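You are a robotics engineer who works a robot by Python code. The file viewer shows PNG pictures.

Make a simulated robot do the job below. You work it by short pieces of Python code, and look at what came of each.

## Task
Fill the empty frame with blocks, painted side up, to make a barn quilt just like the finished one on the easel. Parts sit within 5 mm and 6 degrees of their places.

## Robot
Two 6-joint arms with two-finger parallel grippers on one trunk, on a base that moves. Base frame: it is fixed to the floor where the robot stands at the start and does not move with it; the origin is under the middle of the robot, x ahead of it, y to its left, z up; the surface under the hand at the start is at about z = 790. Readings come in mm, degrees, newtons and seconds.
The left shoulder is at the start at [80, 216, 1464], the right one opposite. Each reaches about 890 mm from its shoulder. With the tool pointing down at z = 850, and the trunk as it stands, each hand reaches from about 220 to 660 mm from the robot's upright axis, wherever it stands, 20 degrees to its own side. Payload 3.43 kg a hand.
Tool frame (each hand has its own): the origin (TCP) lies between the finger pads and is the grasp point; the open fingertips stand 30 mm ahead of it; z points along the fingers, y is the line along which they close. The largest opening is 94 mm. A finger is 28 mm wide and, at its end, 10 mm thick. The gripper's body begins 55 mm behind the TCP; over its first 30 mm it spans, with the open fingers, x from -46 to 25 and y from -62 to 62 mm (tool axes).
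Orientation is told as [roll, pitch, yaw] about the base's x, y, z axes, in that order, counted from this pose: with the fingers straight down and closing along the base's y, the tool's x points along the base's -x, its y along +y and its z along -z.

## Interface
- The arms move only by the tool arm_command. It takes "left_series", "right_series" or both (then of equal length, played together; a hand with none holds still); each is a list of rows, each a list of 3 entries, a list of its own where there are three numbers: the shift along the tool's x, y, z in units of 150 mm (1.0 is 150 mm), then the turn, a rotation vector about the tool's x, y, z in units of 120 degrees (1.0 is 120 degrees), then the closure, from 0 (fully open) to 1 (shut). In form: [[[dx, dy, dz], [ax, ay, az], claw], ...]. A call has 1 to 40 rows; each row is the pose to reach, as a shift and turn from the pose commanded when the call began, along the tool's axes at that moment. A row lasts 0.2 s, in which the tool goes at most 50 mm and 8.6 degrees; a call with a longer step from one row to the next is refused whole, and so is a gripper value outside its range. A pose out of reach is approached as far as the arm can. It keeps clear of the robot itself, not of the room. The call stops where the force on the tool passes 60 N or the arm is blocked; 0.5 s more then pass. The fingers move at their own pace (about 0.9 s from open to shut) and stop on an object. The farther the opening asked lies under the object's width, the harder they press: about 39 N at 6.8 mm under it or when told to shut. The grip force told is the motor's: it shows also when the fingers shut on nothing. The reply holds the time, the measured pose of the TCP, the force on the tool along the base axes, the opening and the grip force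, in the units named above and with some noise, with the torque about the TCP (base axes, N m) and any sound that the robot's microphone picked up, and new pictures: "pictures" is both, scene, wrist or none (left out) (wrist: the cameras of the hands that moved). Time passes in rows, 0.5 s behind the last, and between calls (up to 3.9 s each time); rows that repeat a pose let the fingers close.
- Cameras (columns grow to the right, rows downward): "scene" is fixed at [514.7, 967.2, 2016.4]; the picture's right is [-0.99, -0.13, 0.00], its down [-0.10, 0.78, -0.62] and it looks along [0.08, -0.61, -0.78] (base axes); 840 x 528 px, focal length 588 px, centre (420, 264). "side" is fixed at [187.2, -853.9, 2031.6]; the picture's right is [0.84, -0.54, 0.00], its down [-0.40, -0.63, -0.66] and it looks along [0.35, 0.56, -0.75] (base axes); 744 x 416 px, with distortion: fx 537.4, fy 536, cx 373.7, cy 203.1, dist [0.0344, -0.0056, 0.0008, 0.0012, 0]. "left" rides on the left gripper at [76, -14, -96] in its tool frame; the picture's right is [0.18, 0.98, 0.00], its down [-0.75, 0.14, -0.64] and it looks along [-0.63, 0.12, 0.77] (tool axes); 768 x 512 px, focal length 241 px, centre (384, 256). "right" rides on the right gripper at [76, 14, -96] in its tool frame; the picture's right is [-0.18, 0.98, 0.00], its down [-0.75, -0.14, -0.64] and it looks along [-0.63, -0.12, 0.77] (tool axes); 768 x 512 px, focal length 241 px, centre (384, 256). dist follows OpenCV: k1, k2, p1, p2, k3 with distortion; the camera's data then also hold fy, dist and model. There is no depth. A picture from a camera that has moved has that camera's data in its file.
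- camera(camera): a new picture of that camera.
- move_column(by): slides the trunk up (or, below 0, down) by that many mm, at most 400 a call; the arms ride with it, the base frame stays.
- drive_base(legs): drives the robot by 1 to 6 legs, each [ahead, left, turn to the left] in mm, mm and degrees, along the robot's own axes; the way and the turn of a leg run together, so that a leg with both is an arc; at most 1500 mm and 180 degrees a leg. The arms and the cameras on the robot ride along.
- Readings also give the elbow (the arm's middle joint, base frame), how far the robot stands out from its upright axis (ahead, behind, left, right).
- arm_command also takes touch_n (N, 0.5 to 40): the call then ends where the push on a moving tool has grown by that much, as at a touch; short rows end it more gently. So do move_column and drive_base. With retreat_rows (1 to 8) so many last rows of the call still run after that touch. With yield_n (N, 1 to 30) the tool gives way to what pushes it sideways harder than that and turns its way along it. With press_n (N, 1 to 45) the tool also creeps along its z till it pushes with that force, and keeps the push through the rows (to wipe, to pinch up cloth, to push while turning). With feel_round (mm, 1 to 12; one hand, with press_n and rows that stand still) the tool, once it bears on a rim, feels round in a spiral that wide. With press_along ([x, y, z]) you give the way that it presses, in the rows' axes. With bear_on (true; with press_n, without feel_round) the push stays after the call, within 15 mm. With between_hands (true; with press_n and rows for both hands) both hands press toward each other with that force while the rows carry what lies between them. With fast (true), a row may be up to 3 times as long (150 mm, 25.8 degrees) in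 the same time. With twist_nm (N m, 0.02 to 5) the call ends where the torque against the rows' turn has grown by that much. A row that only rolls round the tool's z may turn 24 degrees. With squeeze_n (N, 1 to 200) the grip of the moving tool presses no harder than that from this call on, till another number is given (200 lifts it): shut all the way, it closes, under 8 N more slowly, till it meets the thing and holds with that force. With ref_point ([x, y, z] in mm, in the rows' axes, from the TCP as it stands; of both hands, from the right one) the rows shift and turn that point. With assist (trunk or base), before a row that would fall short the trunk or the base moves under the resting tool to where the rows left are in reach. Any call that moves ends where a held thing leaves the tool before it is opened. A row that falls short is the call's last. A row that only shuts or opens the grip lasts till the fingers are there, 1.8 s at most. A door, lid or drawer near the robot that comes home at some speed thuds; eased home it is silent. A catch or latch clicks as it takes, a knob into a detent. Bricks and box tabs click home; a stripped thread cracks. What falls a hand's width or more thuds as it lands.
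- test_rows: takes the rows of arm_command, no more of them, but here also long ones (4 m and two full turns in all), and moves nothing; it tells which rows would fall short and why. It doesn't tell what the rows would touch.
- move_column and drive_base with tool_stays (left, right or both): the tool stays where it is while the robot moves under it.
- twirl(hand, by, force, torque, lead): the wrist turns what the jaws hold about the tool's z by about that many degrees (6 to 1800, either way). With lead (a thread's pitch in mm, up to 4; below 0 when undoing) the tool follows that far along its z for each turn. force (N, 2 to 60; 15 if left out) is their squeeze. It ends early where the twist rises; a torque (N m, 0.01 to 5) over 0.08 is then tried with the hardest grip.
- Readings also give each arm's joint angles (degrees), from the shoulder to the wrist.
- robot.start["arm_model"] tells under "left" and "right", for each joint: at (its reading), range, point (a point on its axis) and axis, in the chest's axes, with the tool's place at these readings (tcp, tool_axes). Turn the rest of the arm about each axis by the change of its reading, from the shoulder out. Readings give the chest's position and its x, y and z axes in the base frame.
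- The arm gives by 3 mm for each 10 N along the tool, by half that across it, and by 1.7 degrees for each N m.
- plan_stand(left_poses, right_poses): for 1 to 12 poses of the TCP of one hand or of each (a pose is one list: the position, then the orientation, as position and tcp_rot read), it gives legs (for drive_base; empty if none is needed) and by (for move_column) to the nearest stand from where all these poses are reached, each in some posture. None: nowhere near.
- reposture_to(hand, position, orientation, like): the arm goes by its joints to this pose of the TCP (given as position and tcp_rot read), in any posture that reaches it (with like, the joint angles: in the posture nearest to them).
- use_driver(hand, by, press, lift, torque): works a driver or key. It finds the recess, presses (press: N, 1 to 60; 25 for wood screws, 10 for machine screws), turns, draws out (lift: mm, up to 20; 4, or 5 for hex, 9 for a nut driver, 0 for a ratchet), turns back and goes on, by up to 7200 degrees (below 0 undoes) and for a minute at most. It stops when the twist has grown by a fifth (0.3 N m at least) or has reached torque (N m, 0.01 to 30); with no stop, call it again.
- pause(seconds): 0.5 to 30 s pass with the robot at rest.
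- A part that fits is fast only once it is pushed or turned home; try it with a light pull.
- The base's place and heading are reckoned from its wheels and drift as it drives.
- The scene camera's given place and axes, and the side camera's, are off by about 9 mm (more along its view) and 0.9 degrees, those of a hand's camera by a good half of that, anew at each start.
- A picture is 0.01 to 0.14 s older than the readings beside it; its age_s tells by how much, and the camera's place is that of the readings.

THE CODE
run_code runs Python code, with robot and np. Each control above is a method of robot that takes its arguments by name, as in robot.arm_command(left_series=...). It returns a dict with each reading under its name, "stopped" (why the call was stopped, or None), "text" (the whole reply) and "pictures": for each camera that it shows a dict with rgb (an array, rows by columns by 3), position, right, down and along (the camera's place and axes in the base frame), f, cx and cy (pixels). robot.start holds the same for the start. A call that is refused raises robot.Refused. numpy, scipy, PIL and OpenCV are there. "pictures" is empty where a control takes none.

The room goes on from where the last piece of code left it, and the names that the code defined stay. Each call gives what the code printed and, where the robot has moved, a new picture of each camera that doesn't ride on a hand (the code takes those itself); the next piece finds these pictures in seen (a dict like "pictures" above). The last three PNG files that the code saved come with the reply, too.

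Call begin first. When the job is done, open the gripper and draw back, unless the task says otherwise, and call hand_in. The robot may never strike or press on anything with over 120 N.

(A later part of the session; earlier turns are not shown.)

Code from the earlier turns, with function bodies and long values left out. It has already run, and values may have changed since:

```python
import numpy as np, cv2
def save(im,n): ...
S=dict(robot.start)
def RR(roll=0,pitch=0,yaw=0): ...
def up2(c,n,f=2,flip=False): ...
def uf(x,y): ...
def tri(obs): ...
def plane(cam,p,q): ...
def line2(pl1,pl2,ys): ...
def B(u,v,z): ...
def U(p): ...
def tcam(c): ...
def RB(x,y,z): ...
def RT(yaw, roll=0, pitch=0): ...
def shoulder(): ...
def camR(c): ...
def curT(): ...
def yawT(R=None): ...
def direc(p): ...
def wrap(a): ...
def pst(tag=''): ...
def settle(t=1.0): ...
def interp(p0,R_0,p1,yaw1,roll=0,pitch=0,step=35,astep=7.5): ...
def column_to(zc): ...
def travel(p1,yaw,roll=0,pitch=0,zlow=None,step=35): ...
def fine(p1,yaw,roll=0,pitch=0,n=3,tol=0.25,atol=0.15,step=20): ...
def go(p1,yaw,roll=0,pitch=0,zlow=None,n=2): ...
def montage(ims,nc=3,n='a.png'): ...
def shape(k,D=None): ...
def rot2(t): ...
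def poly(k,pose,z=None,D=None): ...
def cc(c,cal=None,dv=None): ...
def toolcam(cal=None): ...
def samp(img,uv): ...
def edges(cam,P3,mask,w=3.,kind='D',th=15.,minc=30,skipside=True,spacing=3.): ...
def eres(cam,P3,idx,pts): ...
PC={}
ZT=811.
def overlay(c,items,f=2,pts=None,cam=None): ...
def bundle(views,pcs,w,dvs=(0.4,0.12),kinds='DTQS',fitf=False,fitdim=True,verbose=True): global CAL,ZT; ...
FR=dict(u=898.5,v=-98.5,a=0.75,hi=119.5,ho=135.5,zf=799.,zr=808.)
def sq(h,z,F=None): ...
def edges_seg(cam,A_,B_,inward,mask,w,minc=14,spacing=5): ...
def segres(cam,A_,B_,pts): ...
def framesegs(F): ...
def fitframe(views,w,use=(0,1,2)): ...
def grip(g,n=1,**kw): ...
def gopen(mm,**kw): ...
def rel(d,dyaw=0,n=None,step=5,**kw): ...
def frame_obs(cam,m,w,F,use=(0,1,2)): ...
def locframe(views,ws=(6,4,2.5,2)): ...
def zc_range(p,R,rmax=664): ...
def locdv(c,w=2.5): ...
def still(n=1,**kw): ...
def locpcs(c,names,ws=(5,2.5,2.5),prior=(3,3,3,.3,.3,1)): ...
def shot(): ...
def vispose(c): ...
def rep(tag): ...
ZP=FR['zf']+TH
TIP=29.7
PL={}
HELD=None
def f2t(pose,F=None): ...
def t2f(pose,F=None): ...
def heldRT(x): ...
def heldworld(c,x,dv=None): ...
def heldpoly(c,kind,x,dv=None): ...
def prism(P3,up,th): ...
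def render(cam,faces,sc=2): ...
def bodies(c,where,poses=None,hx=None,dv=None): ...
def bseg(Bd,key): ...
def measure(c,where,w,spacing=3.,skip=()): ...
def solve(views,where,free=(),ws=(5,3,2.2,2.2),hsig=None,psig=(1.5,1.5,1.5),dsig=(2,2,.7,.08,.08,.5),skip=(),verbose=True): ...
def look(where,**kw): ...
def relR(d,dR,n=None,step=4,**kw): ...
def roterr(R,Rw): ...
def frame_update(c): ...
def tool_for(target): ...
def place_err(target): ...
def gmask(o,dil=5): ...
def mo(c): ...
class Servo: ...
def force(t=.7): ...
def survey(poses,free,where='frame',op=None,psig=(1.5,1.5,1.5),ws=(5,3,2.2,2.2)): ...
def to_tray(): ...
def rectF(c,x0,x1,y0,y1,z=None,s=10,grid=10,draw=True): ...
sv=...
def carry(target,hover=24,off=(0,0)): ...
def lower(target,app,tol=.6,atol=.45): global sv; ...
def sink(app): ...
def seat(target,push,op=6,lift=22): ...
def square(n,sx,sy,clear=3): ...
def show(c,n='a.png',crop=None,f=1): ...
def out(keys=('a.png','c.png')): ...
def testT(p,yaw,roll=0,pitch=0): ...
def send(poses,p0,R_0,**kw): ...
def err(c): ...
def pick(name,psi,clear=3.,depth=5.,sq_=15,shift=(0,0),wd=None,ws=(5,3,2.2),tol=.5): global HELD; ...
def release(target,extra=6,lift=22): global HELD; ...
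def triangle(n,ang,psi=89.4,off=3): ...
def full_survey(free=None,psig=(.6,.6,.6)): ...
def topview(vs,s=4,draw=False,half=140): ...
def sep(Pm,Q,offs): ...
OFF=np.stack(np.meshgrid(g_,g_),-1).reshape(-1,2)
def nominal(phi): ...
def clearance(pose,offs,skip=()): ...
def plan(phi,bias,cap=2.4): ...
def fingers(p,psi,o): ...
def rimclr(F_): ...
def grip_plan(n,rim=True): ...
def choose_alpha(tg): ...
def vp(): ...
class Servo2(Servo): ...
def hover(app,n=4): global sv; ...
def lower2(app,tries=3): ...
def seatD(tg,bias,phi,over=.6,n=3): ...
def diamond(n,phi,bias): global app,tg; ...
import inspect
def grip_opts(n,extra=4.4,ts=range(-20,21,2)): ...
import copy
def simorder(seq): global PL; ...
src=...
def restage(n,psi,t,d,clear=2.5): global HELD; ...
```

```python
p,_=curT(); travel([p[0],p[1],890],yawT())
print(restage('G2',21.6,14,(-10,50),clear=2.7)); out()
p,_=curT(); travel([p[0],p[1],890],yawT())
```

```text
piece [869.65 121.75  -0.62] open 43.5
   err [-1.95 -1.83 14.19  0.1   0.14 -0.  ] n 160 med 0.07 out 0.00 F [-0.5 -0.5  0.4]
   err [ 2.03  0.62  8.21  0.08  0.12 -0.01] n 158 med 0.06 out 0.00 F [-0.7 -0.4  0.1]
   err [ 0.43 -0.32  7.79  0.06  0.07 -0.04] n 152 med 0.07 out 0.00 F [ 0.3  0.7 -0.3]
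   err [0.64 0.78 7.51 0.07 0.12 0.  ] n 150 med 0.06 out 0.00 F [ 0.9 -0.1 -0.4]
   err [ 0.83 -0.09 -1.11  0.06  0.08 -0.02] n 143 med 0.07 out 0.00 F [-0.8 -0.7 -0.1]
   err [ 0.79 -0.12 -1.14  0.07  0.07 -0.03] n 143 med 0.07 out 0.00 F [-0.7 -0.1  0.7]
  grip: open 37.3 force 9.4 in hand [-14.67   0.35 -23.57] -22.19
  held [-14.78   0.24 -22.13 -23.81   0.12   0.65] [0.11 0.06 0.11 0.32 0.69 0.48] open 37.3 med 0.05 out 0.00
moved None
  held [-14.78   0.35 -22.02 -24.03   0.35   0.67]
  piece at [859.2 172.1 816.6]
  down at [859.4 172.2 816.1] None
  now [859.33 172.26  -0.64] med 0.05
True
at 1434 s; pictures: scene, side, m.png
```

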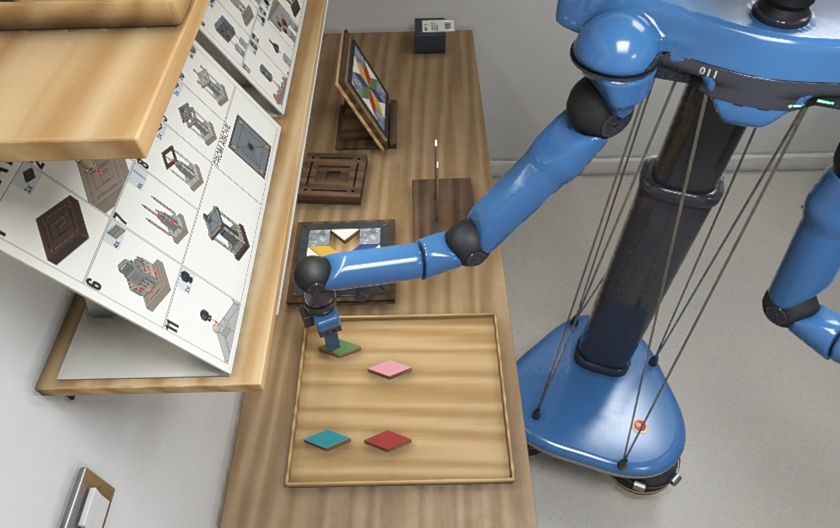

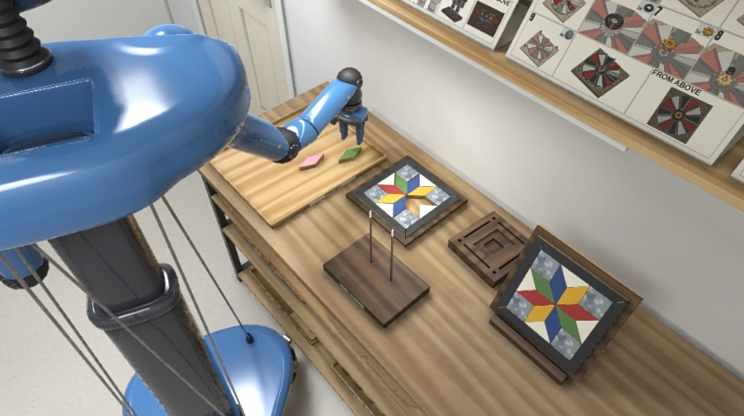

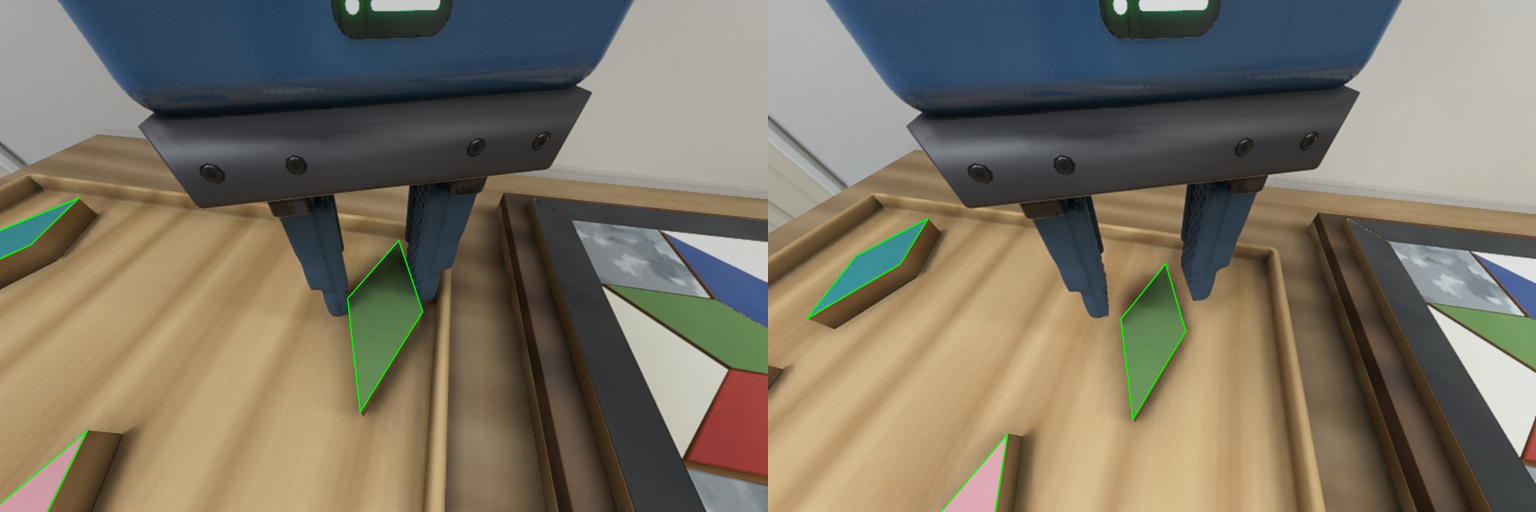

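```python
gopen(20); old=copy.deepcopy(PL); vs=full_survey(); save(topview(vs),'a.png')
for n in PL: print(n,np.round(PL[n][1],2),np.round(PL[n][1]-old[n][1],2))
print(FR)
simorder([(292.5,1),(247.5,0)]); simorder([(247.5,-1),(292.5,0)])
```

```text
fit n 2964 med 0.09 out 0.00 dv [ 0.17  0.59 -0.04  0.09 -0.02  0.06] sd [0.08 0.08 0.05 0.04 0.03 0.03]
   S1 [105.88  -0.     0.07] sd [0.05 0.6  0.04]
   S2 [-106.54    1.67  180.08] sd [0.05 0.16 0.05]
   S3 [  0.2  106.39  89.94] sd [0.6  0.06 0.05]
   S4 [   1.06 -106.44  -89.95] sd [0.15 0.06 0.04]
   Q1 [ 67.43 -67.51  90.35] sd [0.08 0.08 0.13]
   Q2 [67.67 67.56 90.12] sd [0.6  0.07 0.17]
   Q3 [-67.32 -67.73  90.04] sd [0.07 0.07 0.11]
   Q4 [-67.39  67.29  89.91] sd [0.09 0.6  0.29]
   T3 [ 75.83   0.66 180.1 ] sd [0.43 0.43 0.17]
   T4 [  0.4  -75.83  90.06] sd [0.08 0.07 0.12]
   T2 [ -0.02  75.35 -90.07] sd [0.43 0.43 0.21]
   T1 [-75.3   -0.3   -0.22] sd [0.43 0.43 0.21]
   Y1 [ 47.5  -19.81 337.71] sd [0.08 0.08 0.07]
   B1 [46.95 17.89 22.89] sd [0.6  0.07 0.15]
   G1 [21.17 46.59 67.4 ] sd [0.43 0.43 0.21]
   R1 [-17.94  47.77 -66.66] sd [0.08 0.21 0.2 ]
   Y2 [-47.14  21.15 -22.57] sd [0.43 0.43 0.08]
   B2 [-47.19 -17.76  22.75] sd [0.09 0.07 0.1 ]
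S1 [105.88  -0.     0.07] [-0.52 -0.   -0.02]
S2 [-106.54    1.67  180.08] [-0.01  0.06  0.  ]
S3 [  0.2  106.39  89.94] [ 0.    0.01 -0.  ]
S4 [   1.06 -106.44  -89.95] [0.04 0.03 0.01]
Q1 [ 67.43 -67.51  90.35] [ 0.02 -0.06  0.08]
Q2 [67.67 67.56 90.12] [-0.    0.09  0.05]
Q3 [-67.32 -67.73  90.04] [0.01 0.12 0.03]
Q4 [-67.39  67.29  89.91] [ 0.11 -0.   -0.05]
T3 [ 75.83   0.66 180.1 ] [ 0.01  0.01 -0.09]
T4 [  0.4  -75.83  90.06] [0.01 0.05 0.03]
T2 [ -0.02  75.35 -90.07] [ 0.07 -0.07  0.07]
T1 [-75.3   -0.3   -0.22] [ 0.12  0.12 -0.01]
Y1 [ 47.5  -19.81 337.71] [-0.08 -0.39  0.35]
B1 [46.95 17.89 22.89] [ 0.   -0.58  0.93]
G1 [21.17 46.59 67.4 ] [ 0.09 -0.09  0.22]
R1 [-17.94  47.77 -66.66] [-0.03  0.18 -0.01]
Y2 [-47.14  21.15 -22.57] [ 0.05  0.05 -0.45]
B2 [-47.19 -17.76  22.75] [ 0.13 -0.07 -0.25]
{'u': 864.4212401629068, 'v': -91.8171920968516, 'a': -0.06708850690827001, 'hi': 118.18138525263399, 'ho': 133.91458497890528, 'zf': 801.7034468730016, 'zr': 811.2114335691767}
  plan 292.5 seat off nominal [ 1.3 -0.9] entry [-1.1 -0.2] room 0.53
  plan 247.5 seat off nominal [-0.7 -1.6] entry [0.6 1.3] room 1.38

  plan 247.5 seat off nominal [-1.3  0.4] entry [1.2 0. ] room 1.38
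  plan 292.5 seat off nominal [ 0.6 -1.5] entry [-0.4  0.4] room 0.53
at 1455 s; pictures: scene, side, a.png
```

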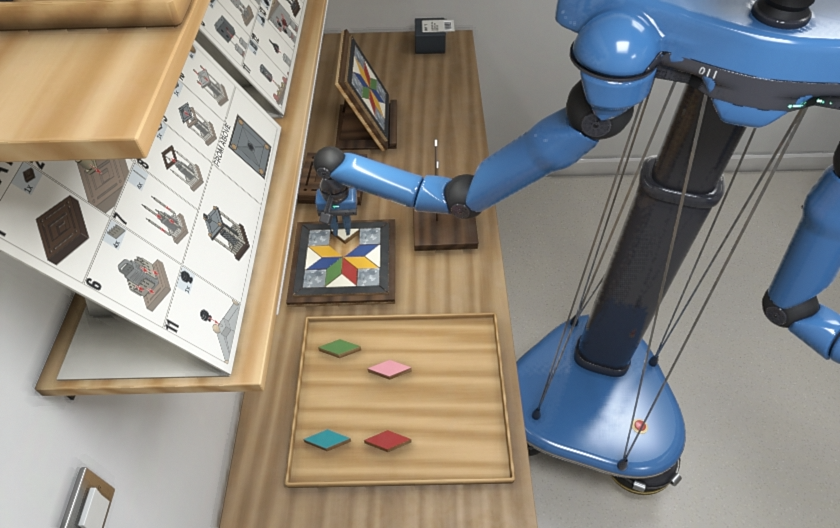

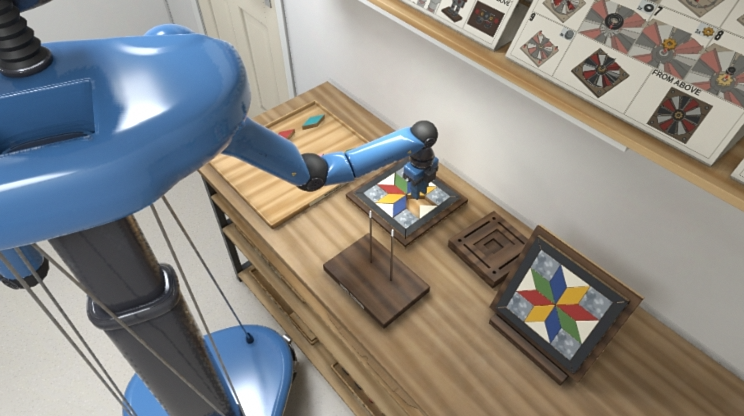

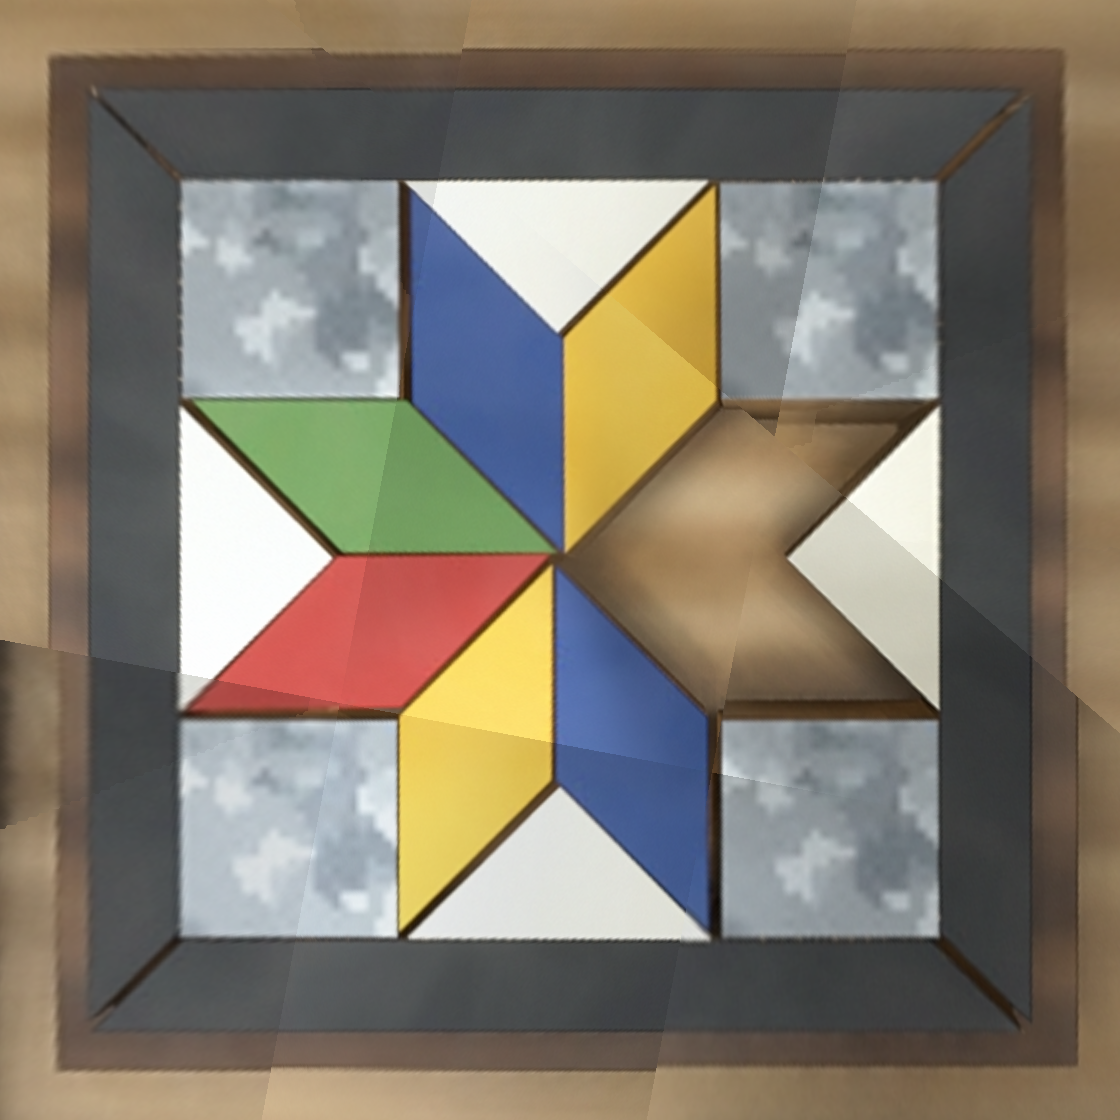

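```python
def gaps():
    ns=list(PL)
    for i,a in enumerate(ns):
        row=[]
        for b in ns:
            if a==b: continue
            g=sep(poly(*PL[a]),poly(*PL[b]),np.zeros((1,2)))[0]
            if g<3.5: row.append('%s %.2f'%(b,g))
        if PL[a][0] in 'DT': print(a,':',', '.join(row))
gaps()
print(np.round(poly(*PL['Y1']),2)); print(np.round(poly(*PL['T4']),2)); print(np.round(poly(*PL['T3']),2)); print(np.round(poly(*PL['B2']),2))
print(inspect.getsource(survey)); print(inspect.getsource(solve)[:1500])
import types
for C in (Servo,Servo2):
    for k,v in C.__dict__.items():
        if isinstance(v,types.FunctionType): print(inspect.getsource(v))
```

```text
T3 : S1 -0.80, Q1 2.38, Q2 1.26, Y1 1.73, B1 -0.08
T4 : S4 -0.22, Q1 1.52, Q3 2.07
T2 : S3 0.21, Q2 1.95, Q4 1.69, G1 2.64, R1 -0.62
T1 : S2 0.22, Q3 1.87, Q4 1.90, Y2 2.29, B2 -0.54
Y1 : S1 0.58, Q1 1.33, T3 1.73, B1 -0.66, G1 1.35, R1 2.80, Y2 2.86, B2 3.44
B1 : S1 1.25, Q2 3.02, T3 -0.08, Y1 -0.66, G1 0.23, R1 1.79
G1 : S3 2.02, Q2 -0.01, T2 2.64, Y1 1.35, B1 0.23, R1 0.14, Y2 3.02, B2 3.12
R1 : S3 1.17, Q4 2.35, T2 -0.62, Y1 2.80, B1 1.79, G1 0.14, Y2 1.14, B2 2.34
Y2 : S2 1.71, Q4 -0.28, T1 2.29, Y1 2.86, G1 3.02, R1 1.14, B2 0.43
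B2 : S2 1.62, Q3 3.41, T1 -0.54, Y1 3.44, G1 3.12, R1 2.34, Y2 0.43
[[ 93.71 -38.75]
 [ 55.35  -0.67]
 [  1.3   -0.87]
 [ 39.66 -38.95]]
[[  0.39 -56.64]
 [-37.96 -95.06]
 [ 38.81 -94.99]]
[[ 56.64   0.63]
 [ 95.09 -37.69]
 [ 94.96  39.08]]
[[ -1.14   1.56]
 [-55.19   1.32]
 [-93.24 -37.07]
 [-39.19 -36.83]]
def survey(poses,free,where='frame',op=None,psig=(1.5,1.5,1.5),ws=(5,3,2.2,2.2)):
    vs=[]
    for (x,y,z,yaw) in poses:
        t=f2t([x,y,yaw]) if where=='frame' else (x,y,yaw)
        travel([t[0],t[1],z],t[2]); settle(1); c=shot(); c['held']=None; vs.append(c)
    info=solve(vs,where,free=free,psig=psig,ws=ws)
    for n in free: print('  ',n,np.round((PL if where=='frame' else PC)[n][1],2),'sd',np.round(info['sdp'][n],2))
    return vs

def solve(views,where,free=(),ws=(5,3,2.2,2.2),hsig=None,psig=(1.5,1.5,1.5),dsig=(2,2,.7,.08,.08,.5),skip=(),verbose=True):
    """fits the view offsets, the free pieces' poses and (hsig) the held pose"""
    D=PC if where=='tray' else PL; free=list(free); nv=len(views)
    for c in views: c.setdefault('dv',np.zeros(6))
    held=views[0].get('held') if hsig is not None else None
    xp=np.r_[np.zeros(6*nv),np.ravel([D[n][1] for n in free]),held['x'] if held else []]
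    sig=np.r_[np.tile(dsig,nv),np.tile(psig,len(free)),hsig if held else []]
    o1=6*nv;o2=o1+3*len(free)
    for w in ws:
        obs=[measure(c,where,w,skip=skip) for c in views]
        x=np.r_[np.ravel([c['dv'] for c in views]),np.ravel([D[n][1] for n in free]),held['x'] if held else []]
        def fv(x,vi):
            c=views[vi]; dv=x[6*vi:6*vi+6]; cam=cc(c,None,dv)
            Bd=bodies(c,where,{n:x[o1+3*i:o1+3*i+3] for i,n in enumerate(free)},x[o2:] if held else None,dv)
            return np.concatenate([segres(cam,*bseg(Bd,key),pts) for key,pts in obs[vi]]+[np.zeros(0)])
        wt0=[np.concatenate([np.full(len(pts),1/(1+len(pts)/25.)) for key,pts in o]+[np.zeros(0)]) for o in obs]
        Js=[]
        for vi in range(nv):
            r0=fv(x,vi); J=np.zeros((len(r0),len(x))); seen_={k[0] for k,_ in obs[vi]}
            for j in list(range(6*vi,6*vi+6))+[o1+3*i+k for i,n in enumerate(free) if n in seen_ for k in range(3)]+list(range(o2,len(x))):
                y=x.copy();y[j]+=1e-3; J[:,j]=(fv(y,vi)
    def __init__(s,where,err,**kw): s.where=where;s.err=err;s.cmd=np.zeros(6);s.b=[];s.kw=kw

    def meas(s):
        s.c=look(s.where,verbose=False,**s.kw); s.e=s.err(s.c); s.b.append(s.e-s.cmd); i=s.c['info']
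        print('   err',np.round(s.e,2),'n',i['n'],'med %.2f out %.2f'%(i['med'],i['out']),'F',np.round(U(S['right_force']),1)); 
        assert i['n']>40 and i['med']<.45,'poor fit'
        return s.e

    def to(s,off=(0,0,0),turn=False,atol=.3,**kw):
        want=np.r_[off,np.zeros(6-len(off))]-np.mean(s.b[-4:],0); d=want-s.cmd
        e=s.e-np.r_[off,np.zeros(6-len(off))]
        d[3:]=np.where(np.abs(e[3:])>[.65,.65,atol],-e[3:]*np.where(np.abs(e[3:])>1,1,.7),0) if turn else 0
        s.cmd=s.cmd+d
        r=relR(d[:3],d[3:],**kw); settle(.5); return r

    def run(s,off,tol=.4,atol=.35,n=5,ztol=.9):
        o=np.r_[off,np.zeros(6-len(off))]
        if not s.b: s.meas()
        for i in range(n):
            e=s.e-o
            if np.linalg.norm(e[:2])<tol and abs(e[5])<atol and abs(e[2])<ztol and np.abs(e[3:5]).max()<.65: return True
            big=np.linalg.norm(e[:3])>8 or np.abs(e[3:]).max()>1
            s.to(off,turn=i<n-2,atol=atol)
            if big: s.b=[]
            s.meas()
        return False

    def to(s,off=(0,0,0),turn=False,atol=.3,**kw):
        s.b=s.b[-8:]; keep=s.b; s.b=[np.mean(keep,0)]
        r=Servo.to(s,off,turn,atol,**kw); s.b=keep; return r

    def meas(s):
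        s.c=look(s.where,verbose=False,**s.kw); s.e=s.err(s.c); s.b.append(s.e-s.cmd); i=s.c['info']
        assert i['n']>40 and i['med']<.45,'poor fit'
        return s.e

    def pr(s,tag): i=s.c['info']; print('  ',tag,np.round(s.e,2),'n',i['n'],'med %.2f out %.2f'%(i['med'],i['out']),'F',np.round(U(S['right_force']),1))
at 1455 s; pictures: none, as the robot has not moved
```

```python
def nudge_start(pt,nrm,depth=6,gap=2.5):
    """shut fingers, flat face gap mm off the edge point pt (frame coords); nrm: push normal (deg)"""
    global sv,N_,pt_
    N_=rot2(nrm)@[1.,0]; pt_=np.array(pt,float); yaw=wrap(nrm-90)
    if not(-95<yaw<=95): yaw=wrap(yaw+180)
    t=f2t(np.r_[pt_-N_*(10+gap),yaw]); zg=ZP+TIP-depth
    p,_=curT(); travel([p[0],p[1],885],yawT()); travel([t[0],t[1],880],t[2],zlow=zg); grip(1,squeeze_n=15); fine([t[0],t[1],zg+depth+8],t[2],n=1); settle(.5)
    tgt=np.r_[t[:2],zg]
    def err(c):
        q,R=vispose(c); return np.r_[q-tgt,roterr(R,RR(0,0,t[2]))]
    sv=Servo('frame',err,ws=(5,2.5,2.2)); sv.run((0,0,depth+4),tol=.7,atol=.5,n=3,ztol=1.5)
    r=sv.to((0,0,0),touch_n=2,step=2); sv.meas(); print('stopped',r['stopped'],'open',S['right_opening']); show(sv.c,'b.png')
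nudge_start((19.5,-19.0),45); out(('b.png',))
```

```text
err [ 0.33 -0.85 17.04  0.12  0.19 -0.01] n 773 med 0.12 out 0.02 F [-0.2  0.7  1. ]
   err [-0.51  0.52  8.19  0.07  0.18 -0.02] n 723 med 0.14 out 0.02 F [ 0.1  0.2 -0.4]
   err [ 0.79 -0.46  8.73  0.11  0.18  0.  ] n 743 med 0.14 out 0.03 F [-0.8 -1.  -0.7]
   err [ 0.78 -0.41  8.73  0.11  0.18 -0.  ] n 744 med 0.14 out 0.03 F [ 0.3 -0.5  0.2]
   err [ 0.63 -0.12 -0.89  0.08  0.18 -0.  ] n 701 med 0.15 out 0.01 F [ 0.3 -1.2 -0.4]
stopped None open 0.0
at 1466 s; pictures: scene, side, m.png
```

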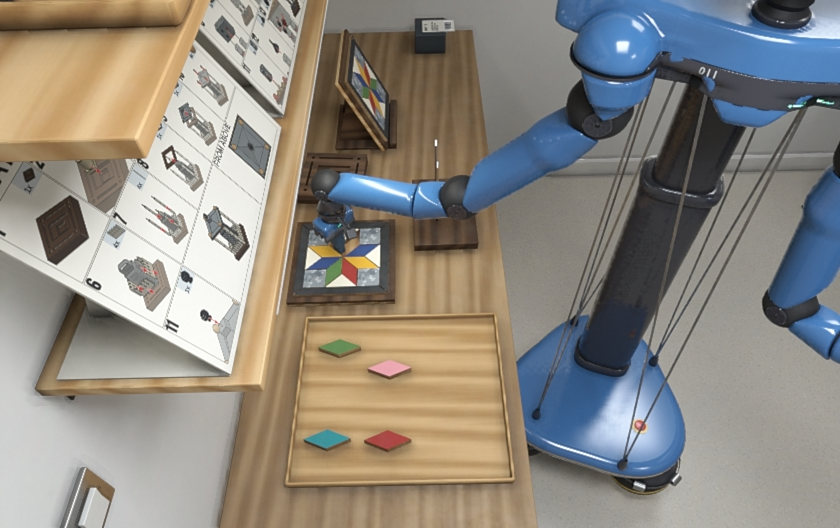

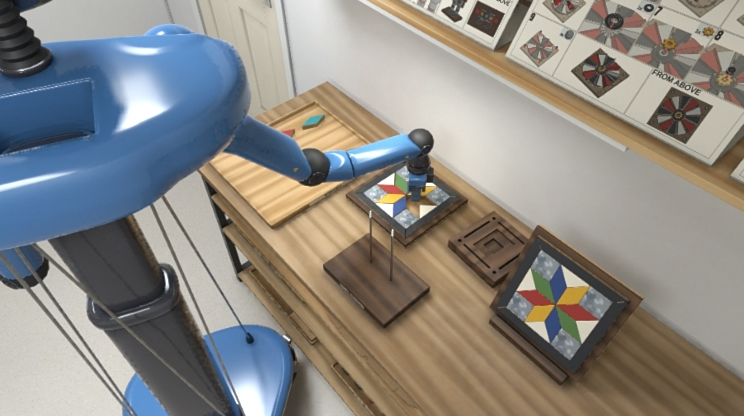

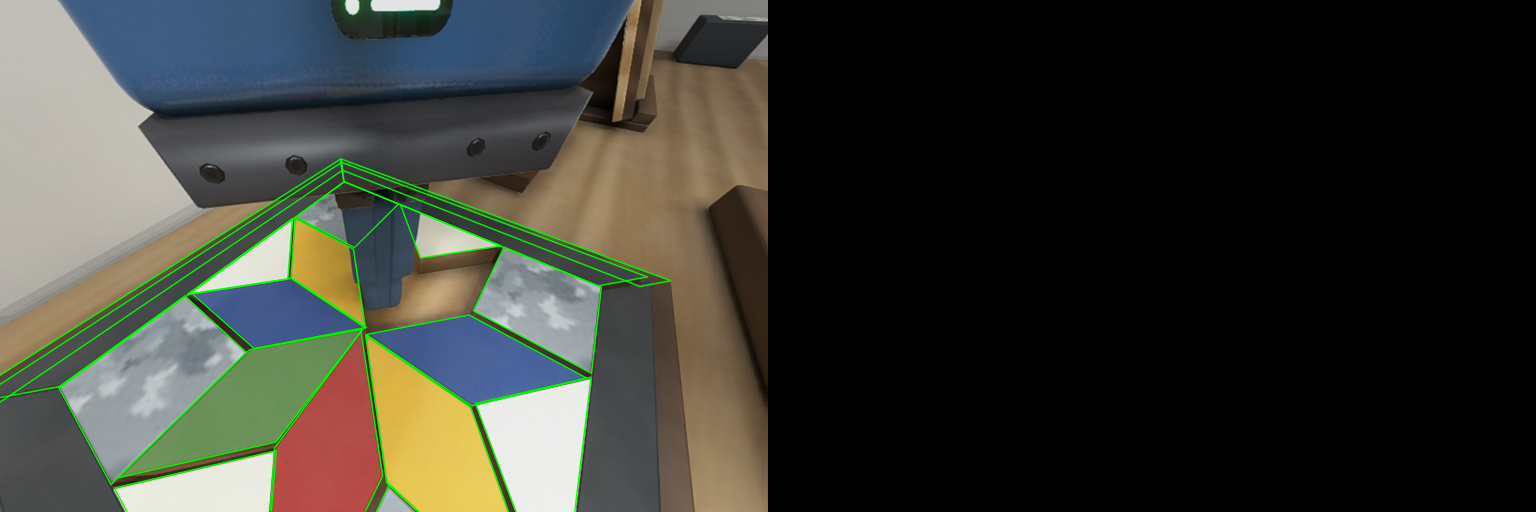

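```python
def nudge(names,dirn,want,step=.8,n=8,fmax=3.0):
    d=rot2(dirn+FR['a'])@[1.,0]
    c=look('frame',free=names,psig=(.5,.5,.6),verbose=False); st0={m:PL[m][1].copy() for m in names}; q0,_=vispose(c)
    F0=U(settle(1)['right_force']) if False else None
    settle(1); F0=np.array(U(S['right_force']))
    for i in range(n):
        r=relR([step*d[0],step*d[1],0],[0,0,0],step=.5,touch_n=3.5); settle(1); F=np.array(U(S['right_force']))-F0
        c=look('frame',free=names,psig=(.8,.8,.8),verbose=False); q,_=vispose(c)
        mv=(PL[names[0]][1]-st0[names[0]])[:2]@N_
        print(i,'tool %.2f'%((q-q0)[:2]@N_),'F',np.round(F,1),'moved %.2f'%mv,[(m,np.round(PL[m][1]-st0[m],2).tolist()) for m in names],'med %.2f'%c['info']['med'],r['stopped'])
        if mv>=want or -F[:2]@N_>fmax or F[:2]@N_>fmax or r['stopped']: break
    show(c,'b.png')
nudge(['Y1','B1','G1'],58,1.3); out(('b.png',))
```

```text
0 tool 1.54 F [-0.9 -0.6  0.5] moved -0.04 [('Y1', [-0.03, -0.03, 0.04]), ('B1', [0.0, -0.02, 0.01]), ('G1', [-0.01, 0.01, 0.0])] med 0.13 None
1 tool 1.01 F [-0.9 -0.4  1.5] moved -0.03 [('Y1', [-0.02, -0.02, -0.03]), ('B1', [0.0, -0.01, 0.02]), ('G1', [-0.01, 0.01, -0.01])] med 0.13 None
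2 tool 2.46 F [-1.2 -0.6  0.5] moved -0.02 [('Y1', [-0.01, -0.01, -0.02]), ('B1', [-0.0, 0.11, 0.06]), ('G1', [-0.03, 0.03, -0.01])] med 0.14 None
3 tool 3.34 F [-0.6 -0.1  1. ] moved -0.02 [('Y1', [-0.01, -0.01, -0.02]), ('B1', [0.0, 0.62, -0.38]), ('G1', [-0.07, 0.07, 0.03])] med 0.13 None
4 tool 4.11 F [-0.  -1.3  0.8] moved 0.89 [('Y1', [0.62, 0.63, -0.15]), ('B1', [0.0, 1.06, -0.5]), ('G1', [-0.12, 0.12, -0.01])] med 0.13 None
5 tool 5.35 F [-1.9  0.5  0.5] moved 0.89 [('Y1', [0.62, 0.63, -0.15]), ('B1', [0.01, 2.02, -0.87]), ('G1', [-0.23, 0.24, -0.24])] med 0.13 None
6 tool 5.74 F [-2.5 -0.4  0. ] moved 1.26 [('Y1', [0.62, 1.15, -0.31]), ('B1', [0.02, 2.4, -1.24]), ('G1', [-0.35, 0.36, -0.42])] med 0.14 None
7 tool 5.75 F [-2.1 -0.5 -0.3] moved 1.26 [('Y1', [0.62, 1.15, -0.31]), ('B1', [0.01, 2.25, -0.93]), ('G1', [-0.35, 0.36, -0.44])] med 0.14 None
at 1481 s; pictures: scene, side, m.png
```

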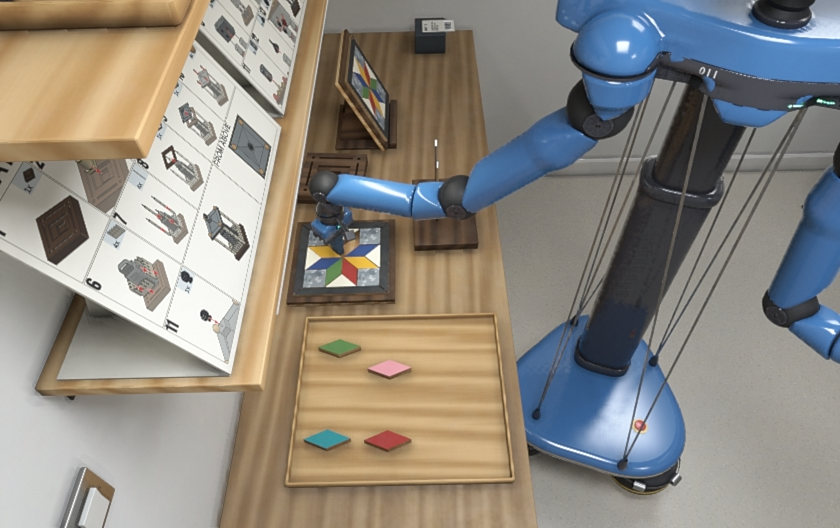

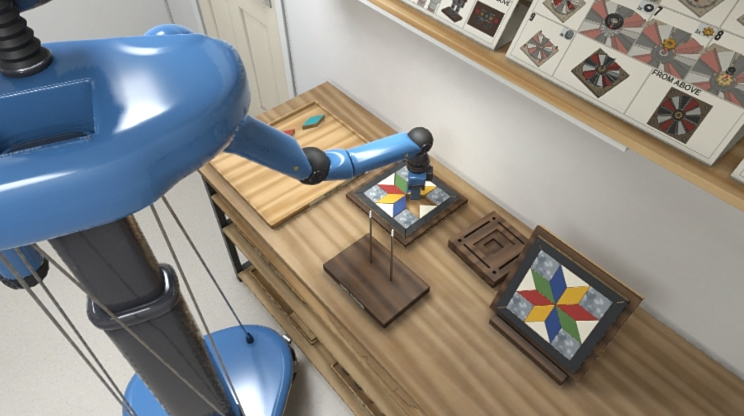

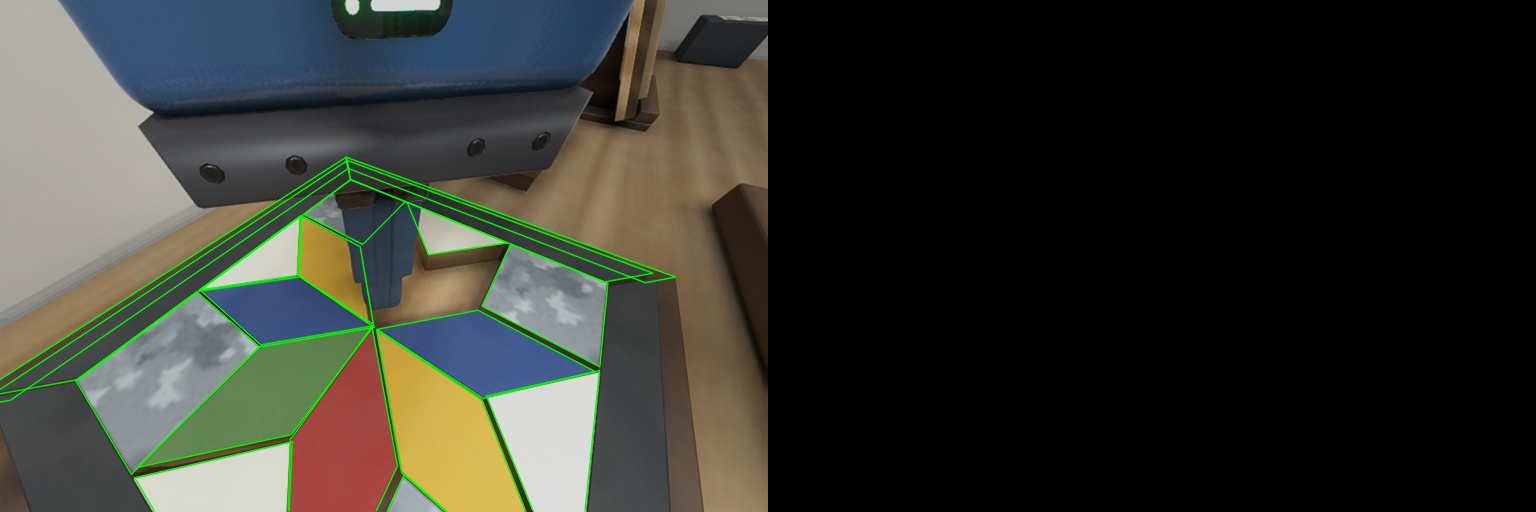

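```python
relR([-3*N_[0],-3*N_[1],0],[0,0,0],step=1.5); settle(.5); relR([0,0,30],[0,0,0],step=6); settle(.5)
p,_=curT(); travel([p[0],p[1],890],yawT())
vs=survey([(10,-50,885,-45),(20,-40,885,-110),(10,-50,885,20),(0,-20,885,90),(-10,-20,885,140)],list(PL),psig=(.8,.8,.8),ws=(4,2.5,2.2))
save(topview(vs),'a.png'); gaps()
simorder([(292.5,1),(247.5,0)]); simorder([(247.5,-1),(292.5,0)])
```

```text
fit n 3965 med 0.10 out 0.02 dv [-0.09  0.14  0.15 -0.04  0.01 -0.06] sd [0.07 0.05 0.04 0.03 0.03 0.02]
   S1 [105.82  -0.    -0.06] sd [0.04 0.8  0.03]
   S2 [-106.47    1.78  180.08] sd [0.05 0.14 0.05]
   S3 [  0.2  106.23  89.9 ] sd [0.8  0.05 0.03]
   S4 [   0.9  -106.55  -89.93] sd [0.13 0.04 0.03]
   Q1 [ 67.63 -67.45  90.23] sd [0.06 0.05 0.1 ]
   Q2 [67.67 67.47 90.1 ] sd [0.8  0.15 0.64]
   Q3 [-67.38 -67.78  90.09] sd [0.06 0.05 0.09]
   Q4 [-67.25  67.29  89.99] sd [0.08 0.8  0.17]
   T3 [ 75.83   0.66 180.1 ] sd [0.8 0.8 0.8]
   T4 [  0.37 -75.94  89.94] sd [0.07 0.05 0.1 ]
   T2 [  0.02  75.31 -90.08] sd [0.57 0.57 0.26]
   T1 [-75.22  -0.23  -0.35] sd [0.57 0.57 0.16]
   Y1 [ 49.28 -17.76 336.33] sd [0.1  0.06 0.1 ]
   B1 [48.1  20.04 21.94] sd [0.16 0.12 0.27]
   G1 [20.92 46.84 66.89] sd [0.58 0.56 0.23]
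   R1 [-17.97  47.83 -66.95] sd [0.09 0.27 0.18]
   Y2 [-47.04  21.25 -22.64] sd [0.57 0.57 0.12]
   B2 [-47.24 -17.89  22.66] sd [0.1  0.06 0.09]
T3 : S1 -0.95, Q1 2.38, Q2 1.16, Y1 -1.06, B1 0.11
T4 : S4 -0.30, Q1 1.73, Q3 2.04
T2 : S3 0.09, Q2 1.92, Q4 1.64, G1 2.17, R1 -0.61
T1 : S2 0.13, Q3 2.07, Q4 1.74, Y2 2.30, B2 -0.51
Y1 : S1 -0.87, Q1 2.26, T3 -1.06, B1 -0.92, G1 0.57, R1 1.97, Y2 3.42
B1 : S1 -0.19, Q2 0.92, T3 0.11, Y1 -0.92, G1 -0.06, R1 0.50, Y2 2.37, B2 2.06
G1 : S3 1.76, Q2 -0.17, T2 2.17, Y1 0.57, B1 -0.06, R1 -0.24, Y2 2.29, B2 2.49
R1 : S3 0.89, Q4 2.46, T2 -0.61, Y1 1.97, B1 0.50, G1 -0.24, Y2 1.04, B2 2.30
Y2 : S2 1.77, Q4 -0.45, T1 2.30, Y1 3.42, B1 2.37, G1 2.29, R1 1.04, B2 0.68
B2 : S2 1.46, Q3 3.43, T1 -0.51, B1 2.06, G1 2.49, R1 2.30, Y2 0.68
  plan 292.5 seat off nominal [1.5 0.4] entry [-1.4 -0.1] room 1.58
  plan 247.5 seat off nominal [-0.7 -1.7] entry [0.8 1.5] room 1.56

  plan 247.5 seat off nominal [-1.4  0.4] entry [1.5 0. ] room 1.56
  plan 292.5 seat off nominal [ 0.7 -1.6] entry [-0.6  1.9] room 1.58
at 1502 s; pictures: scene, side, a.png
```

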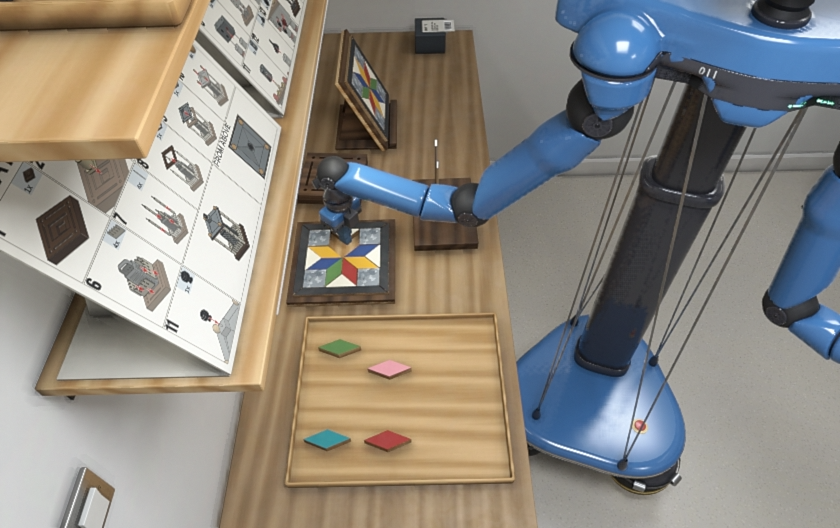

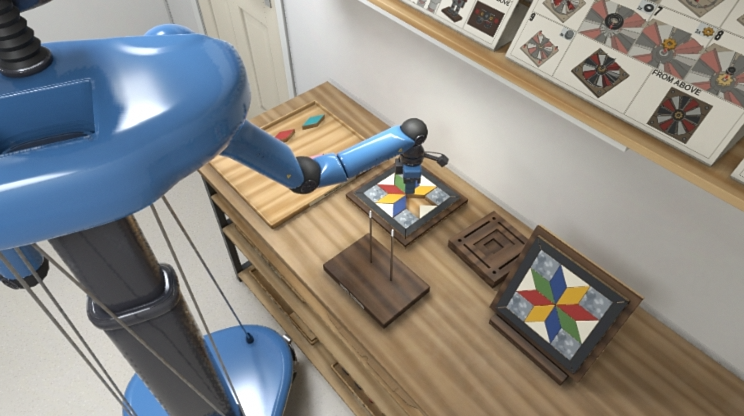

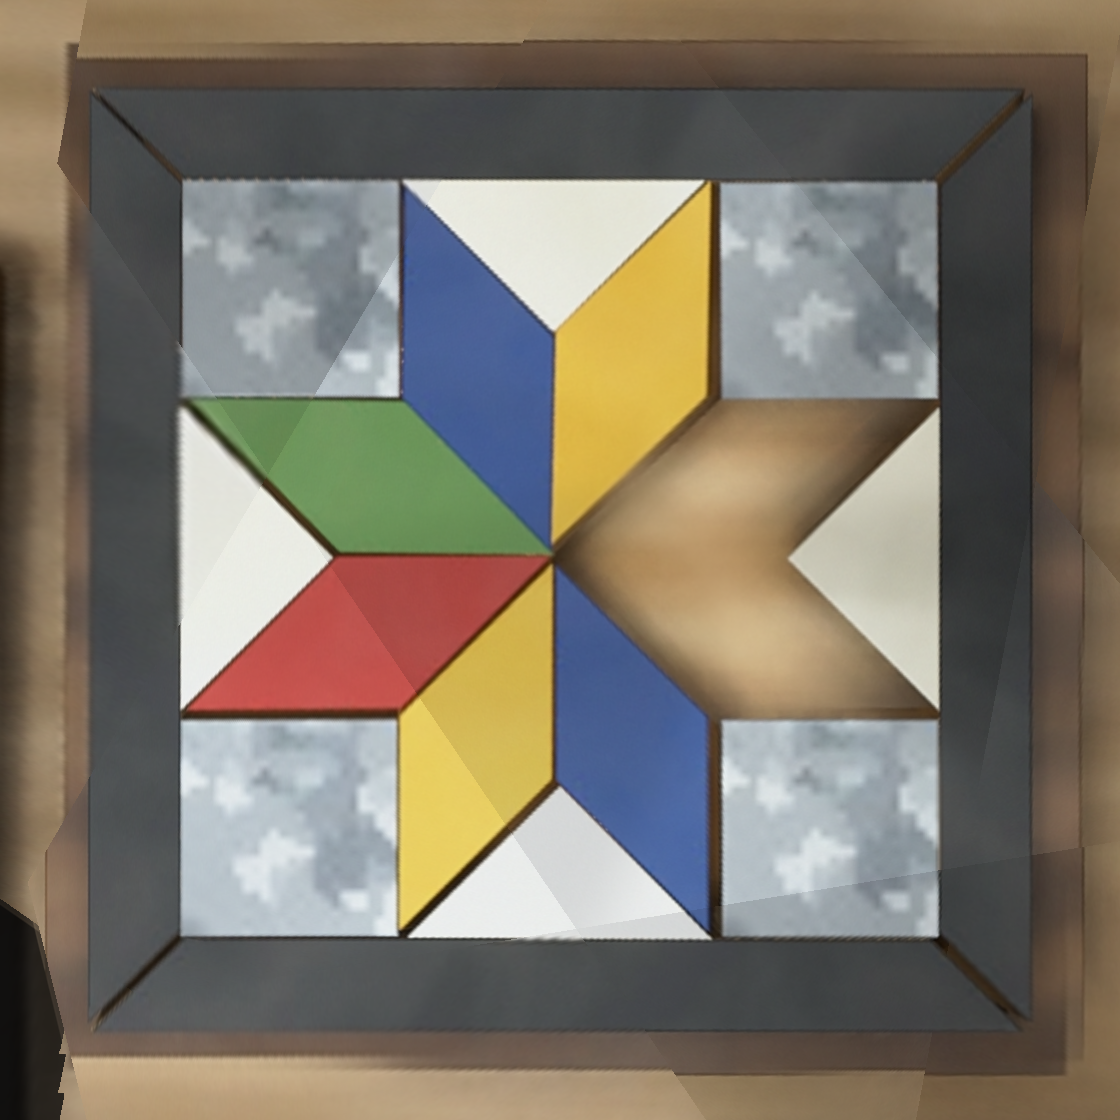

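```python
PL['T3'][1]=np.array([75.6,1.4,180.05])
travel([850,-100,890],0)
print(diamond('R2',292.5,+1)); out(('b.png','c.png'))
```

```text
grip R2 psi 21.8 shift [0. 0.] room 9.0
  piece [745.07 397.94  -0.49] open 44.3
   err [ 0.38 -0.58 15.07  0.08  0.07 -0.01] n 307 med 0.13 out 0.00 F [-0.6 -0.4 -1. ]
   err [ 0.67  0.73  8.9   0.08  0.08 -0.03] n 284 med 0.12 out 0.00 F [-1.3  0.7 -0.7]
   err [ 0.61  0.67  8.84  0.07  0.08 -0.02] n 283 med 0.12 out 0.00 F [-0.7  0.   0.4]
   err [ 0.65  0.69  8.88  0.07  0.08 -0.03] n 283 med 0.11 out 0.00 F [ 0.9 -0.1 -0.8]
   err [ 0.94  1.43  1.1   0.03  0.08 -0.04] n 256 med 0.12 out 0.00 F [-0.4  0.2  0.4]
   err [ 0.93  0.6   0.46  0.08  0.05 -0.03] n 258 med 0.11 out 0.00 F [-0.   1.1  0.7]
  grip: open 37.2 force 13.3 in hand [ -1.08  -0.25 -25.16] -22.27
  held [ -0.75   0.23 -22.34 -25.29  -0.6    0.56] [0.17 0.06 0.1  0.35 0.61 0.45] open 37.2 med 0.10 out 0.00
  plan 292.5 seat off nominal [1.5 0.4] entry [-1.4 -0.1] room 1.58
  held change [ 0.21 -0.03  0.01  0.08  0.1  -0.04] open 37.2 dv [-0.07  0.83  0.21  0.01  0.09 -0.1 ]
   hover [-1.13 -0.06 20.98 -0.12  0.57  0.1 ] n 715 med 0.13 out 0.01 F [ 1.3 -0.4 -0.5]
   scatter [0.3  0.24 0.37]
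   down [-0.83 -0.68  6.78 -0.11  0.57  0.11] n 710 med 0.15 out 0.02 F [ 0.1 -0.  -0.5]
   stopped False held change [ 0.1 -0.1  0.1  0.4  0.6  0.2]
   seat [ 0.2  -0.55  5.82 -0.12  0.57  0.1 ] n 684 med 0.15 out 0.01 F [ 0.3  0.6 -0.2]
  -> T4 [  0.4  -75.82  89.93] change [ 0.02  0.12 -0.01]
  -> Y1 [ 49.28 -17.76 336.33] change [0. 0. 0.]
  -> R2 [ 20.8  -46.82 292.14] change [-0.04  0.27 -0.46]
  off nominal [1.35 0.12] med 0.11
True
at 1543 s; pictures: scene, side, m.png
```

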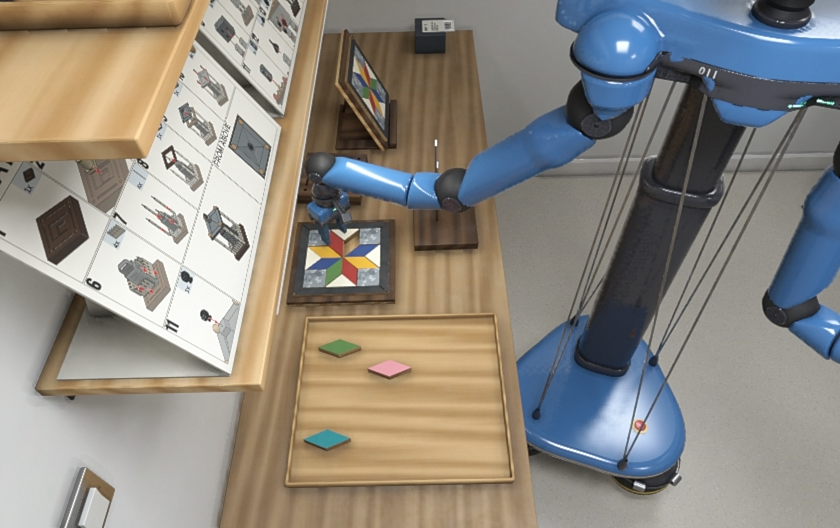

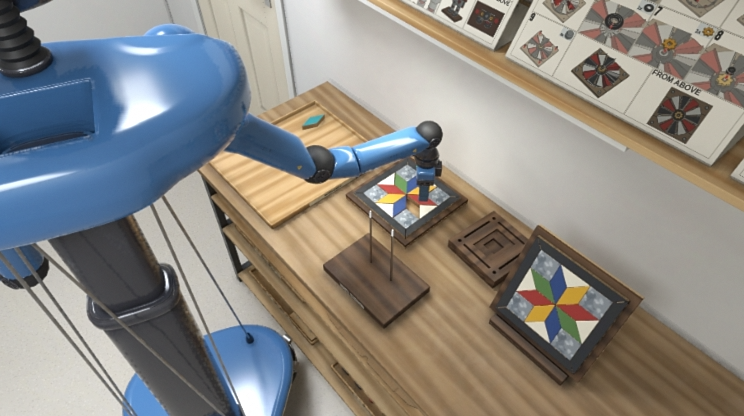

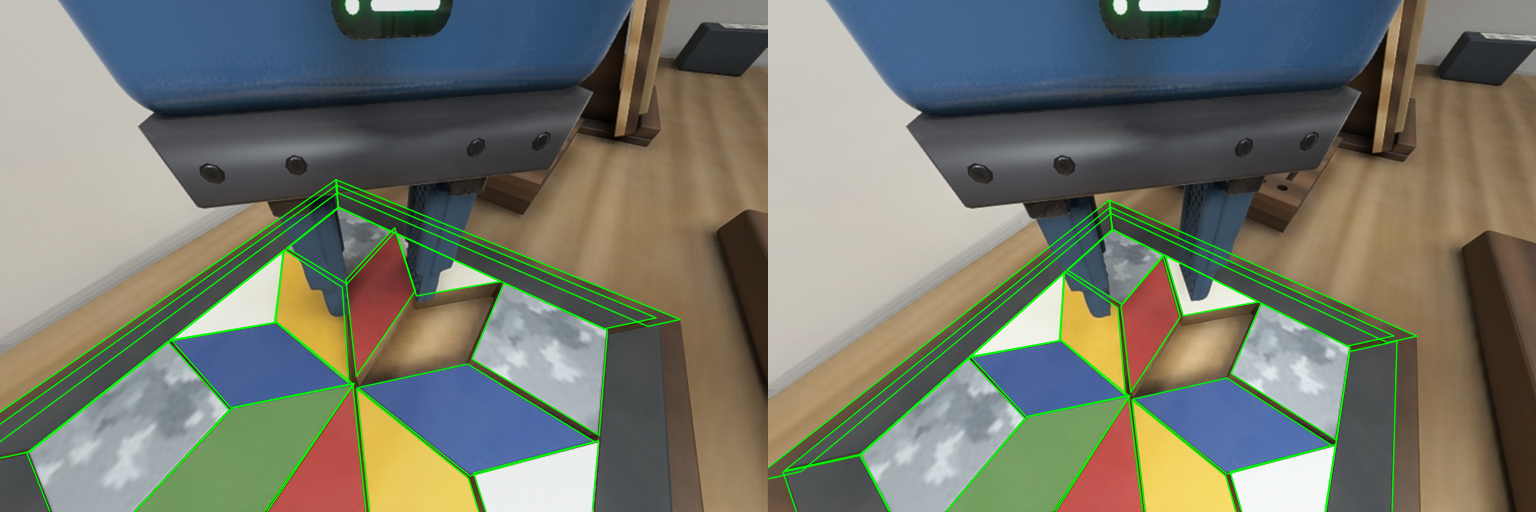

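```python
cl=clearance(nominal(247.5),OFF).max(); print('room',cl)
if cl>1.1:
    p,_=curT(); travel([p[0],p[1],890],yawT())
    print(diamond('G2',247.5,0)); out(('b.png','c.png'))
```

```text
room 1.5634701454911188
  grip G2 psi 21.9 shift [0. 0.] room 9.0
  piece [859.5  172.15  -0.62] open 44.4
   err [ 1.97  1.99 15.48  0.1  -0.06  0.26] n 242 med 0.05 out 0.00 F [-0.2  0.7 -0.3]
   err [-1.36 -0.02  7.89  0.09 -0.07  0.26] n 234 med 0.05 out 0.00 F [0.2 0.1 0. ]
   err [-0.3   0.01  7.69  0.07 -0.09  0.27] n 241 med 0.05 out 0.00 F [-0.8  0.  -0.1]
   err [-0.08  0.32 -0.24  0.08 -0.09  0.27] n 233 med 0.06 out 0.00 F [ 0.5  0.4 -0.4]
  grip: open 37.3 force 13.9 in hand [ -0.1   -0.34 -24.46] -22.74
  held [ -0.08   0.33 -22.33 -24.58  -0.72   0.28] [0.17 0.06 0.09 0.35 0.61 0.45] open 37.3 med 0.04 out 0.00
  plan 247.5 seat off nominal [-0.7 -1.7] entry [0.8 1.6] room 1.56
  held change [ 0.07 -0.01 -0.06  0.08  0.29 -0.02] open 37.3 dv [ 0.01  1.09  0.84  0.06  0.09 -0.03]
   hover [ 0.62  2.61 21.1   0.22  0.27 -0.08] n 759 med 0.11 out 0.02 F [ 0.6 -1.   0. ]
   scatter [0.27 0.66 0.33]
   down [-0.68  2.29  5.97  0.21  0.24 -0.1 ] n 802 med 0.14 out 0.00 F [-0.2 -0.8  0.3]
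   stopped False held change [-0.1 -0.1  0.1  0.2  0.7 -0.2]
   seat [-1.17  0.42  5.89  0.2   0.28 -0.09] n 789 med 0.14 out 0.01 F [ 0.8 -0.  -0.8]
   seat [-1.02  0.45  6.58  0.2   0.28 -0.08] n 797 med 0.14 out 0.01 F [-0.4  0.2  0. ]
   seat [ 0.08  0.48  6.3   0.21  0.26 -0.08] n 775 med 0.13 out 0.02 F [-0.3  0.7 -0.9]
  -> T4 [  0.4  -75.82  89.93] change [0. 0. 0.]
  -> B2 [-47.01 -17.79  22.64] change [ 0.23  0.1  -0.02]
  -> R2 [ 20.9  -46.72 292.64] change [0.11 0.11 0.5 ]
  -> G2 [-20.26 -47.98 247.6 ] change [-0.19  0.19  0.18]
  off nominal [-0.82 -1.03] med 0.08
True
at 1580 s; pictures: scene, side, m.png
```

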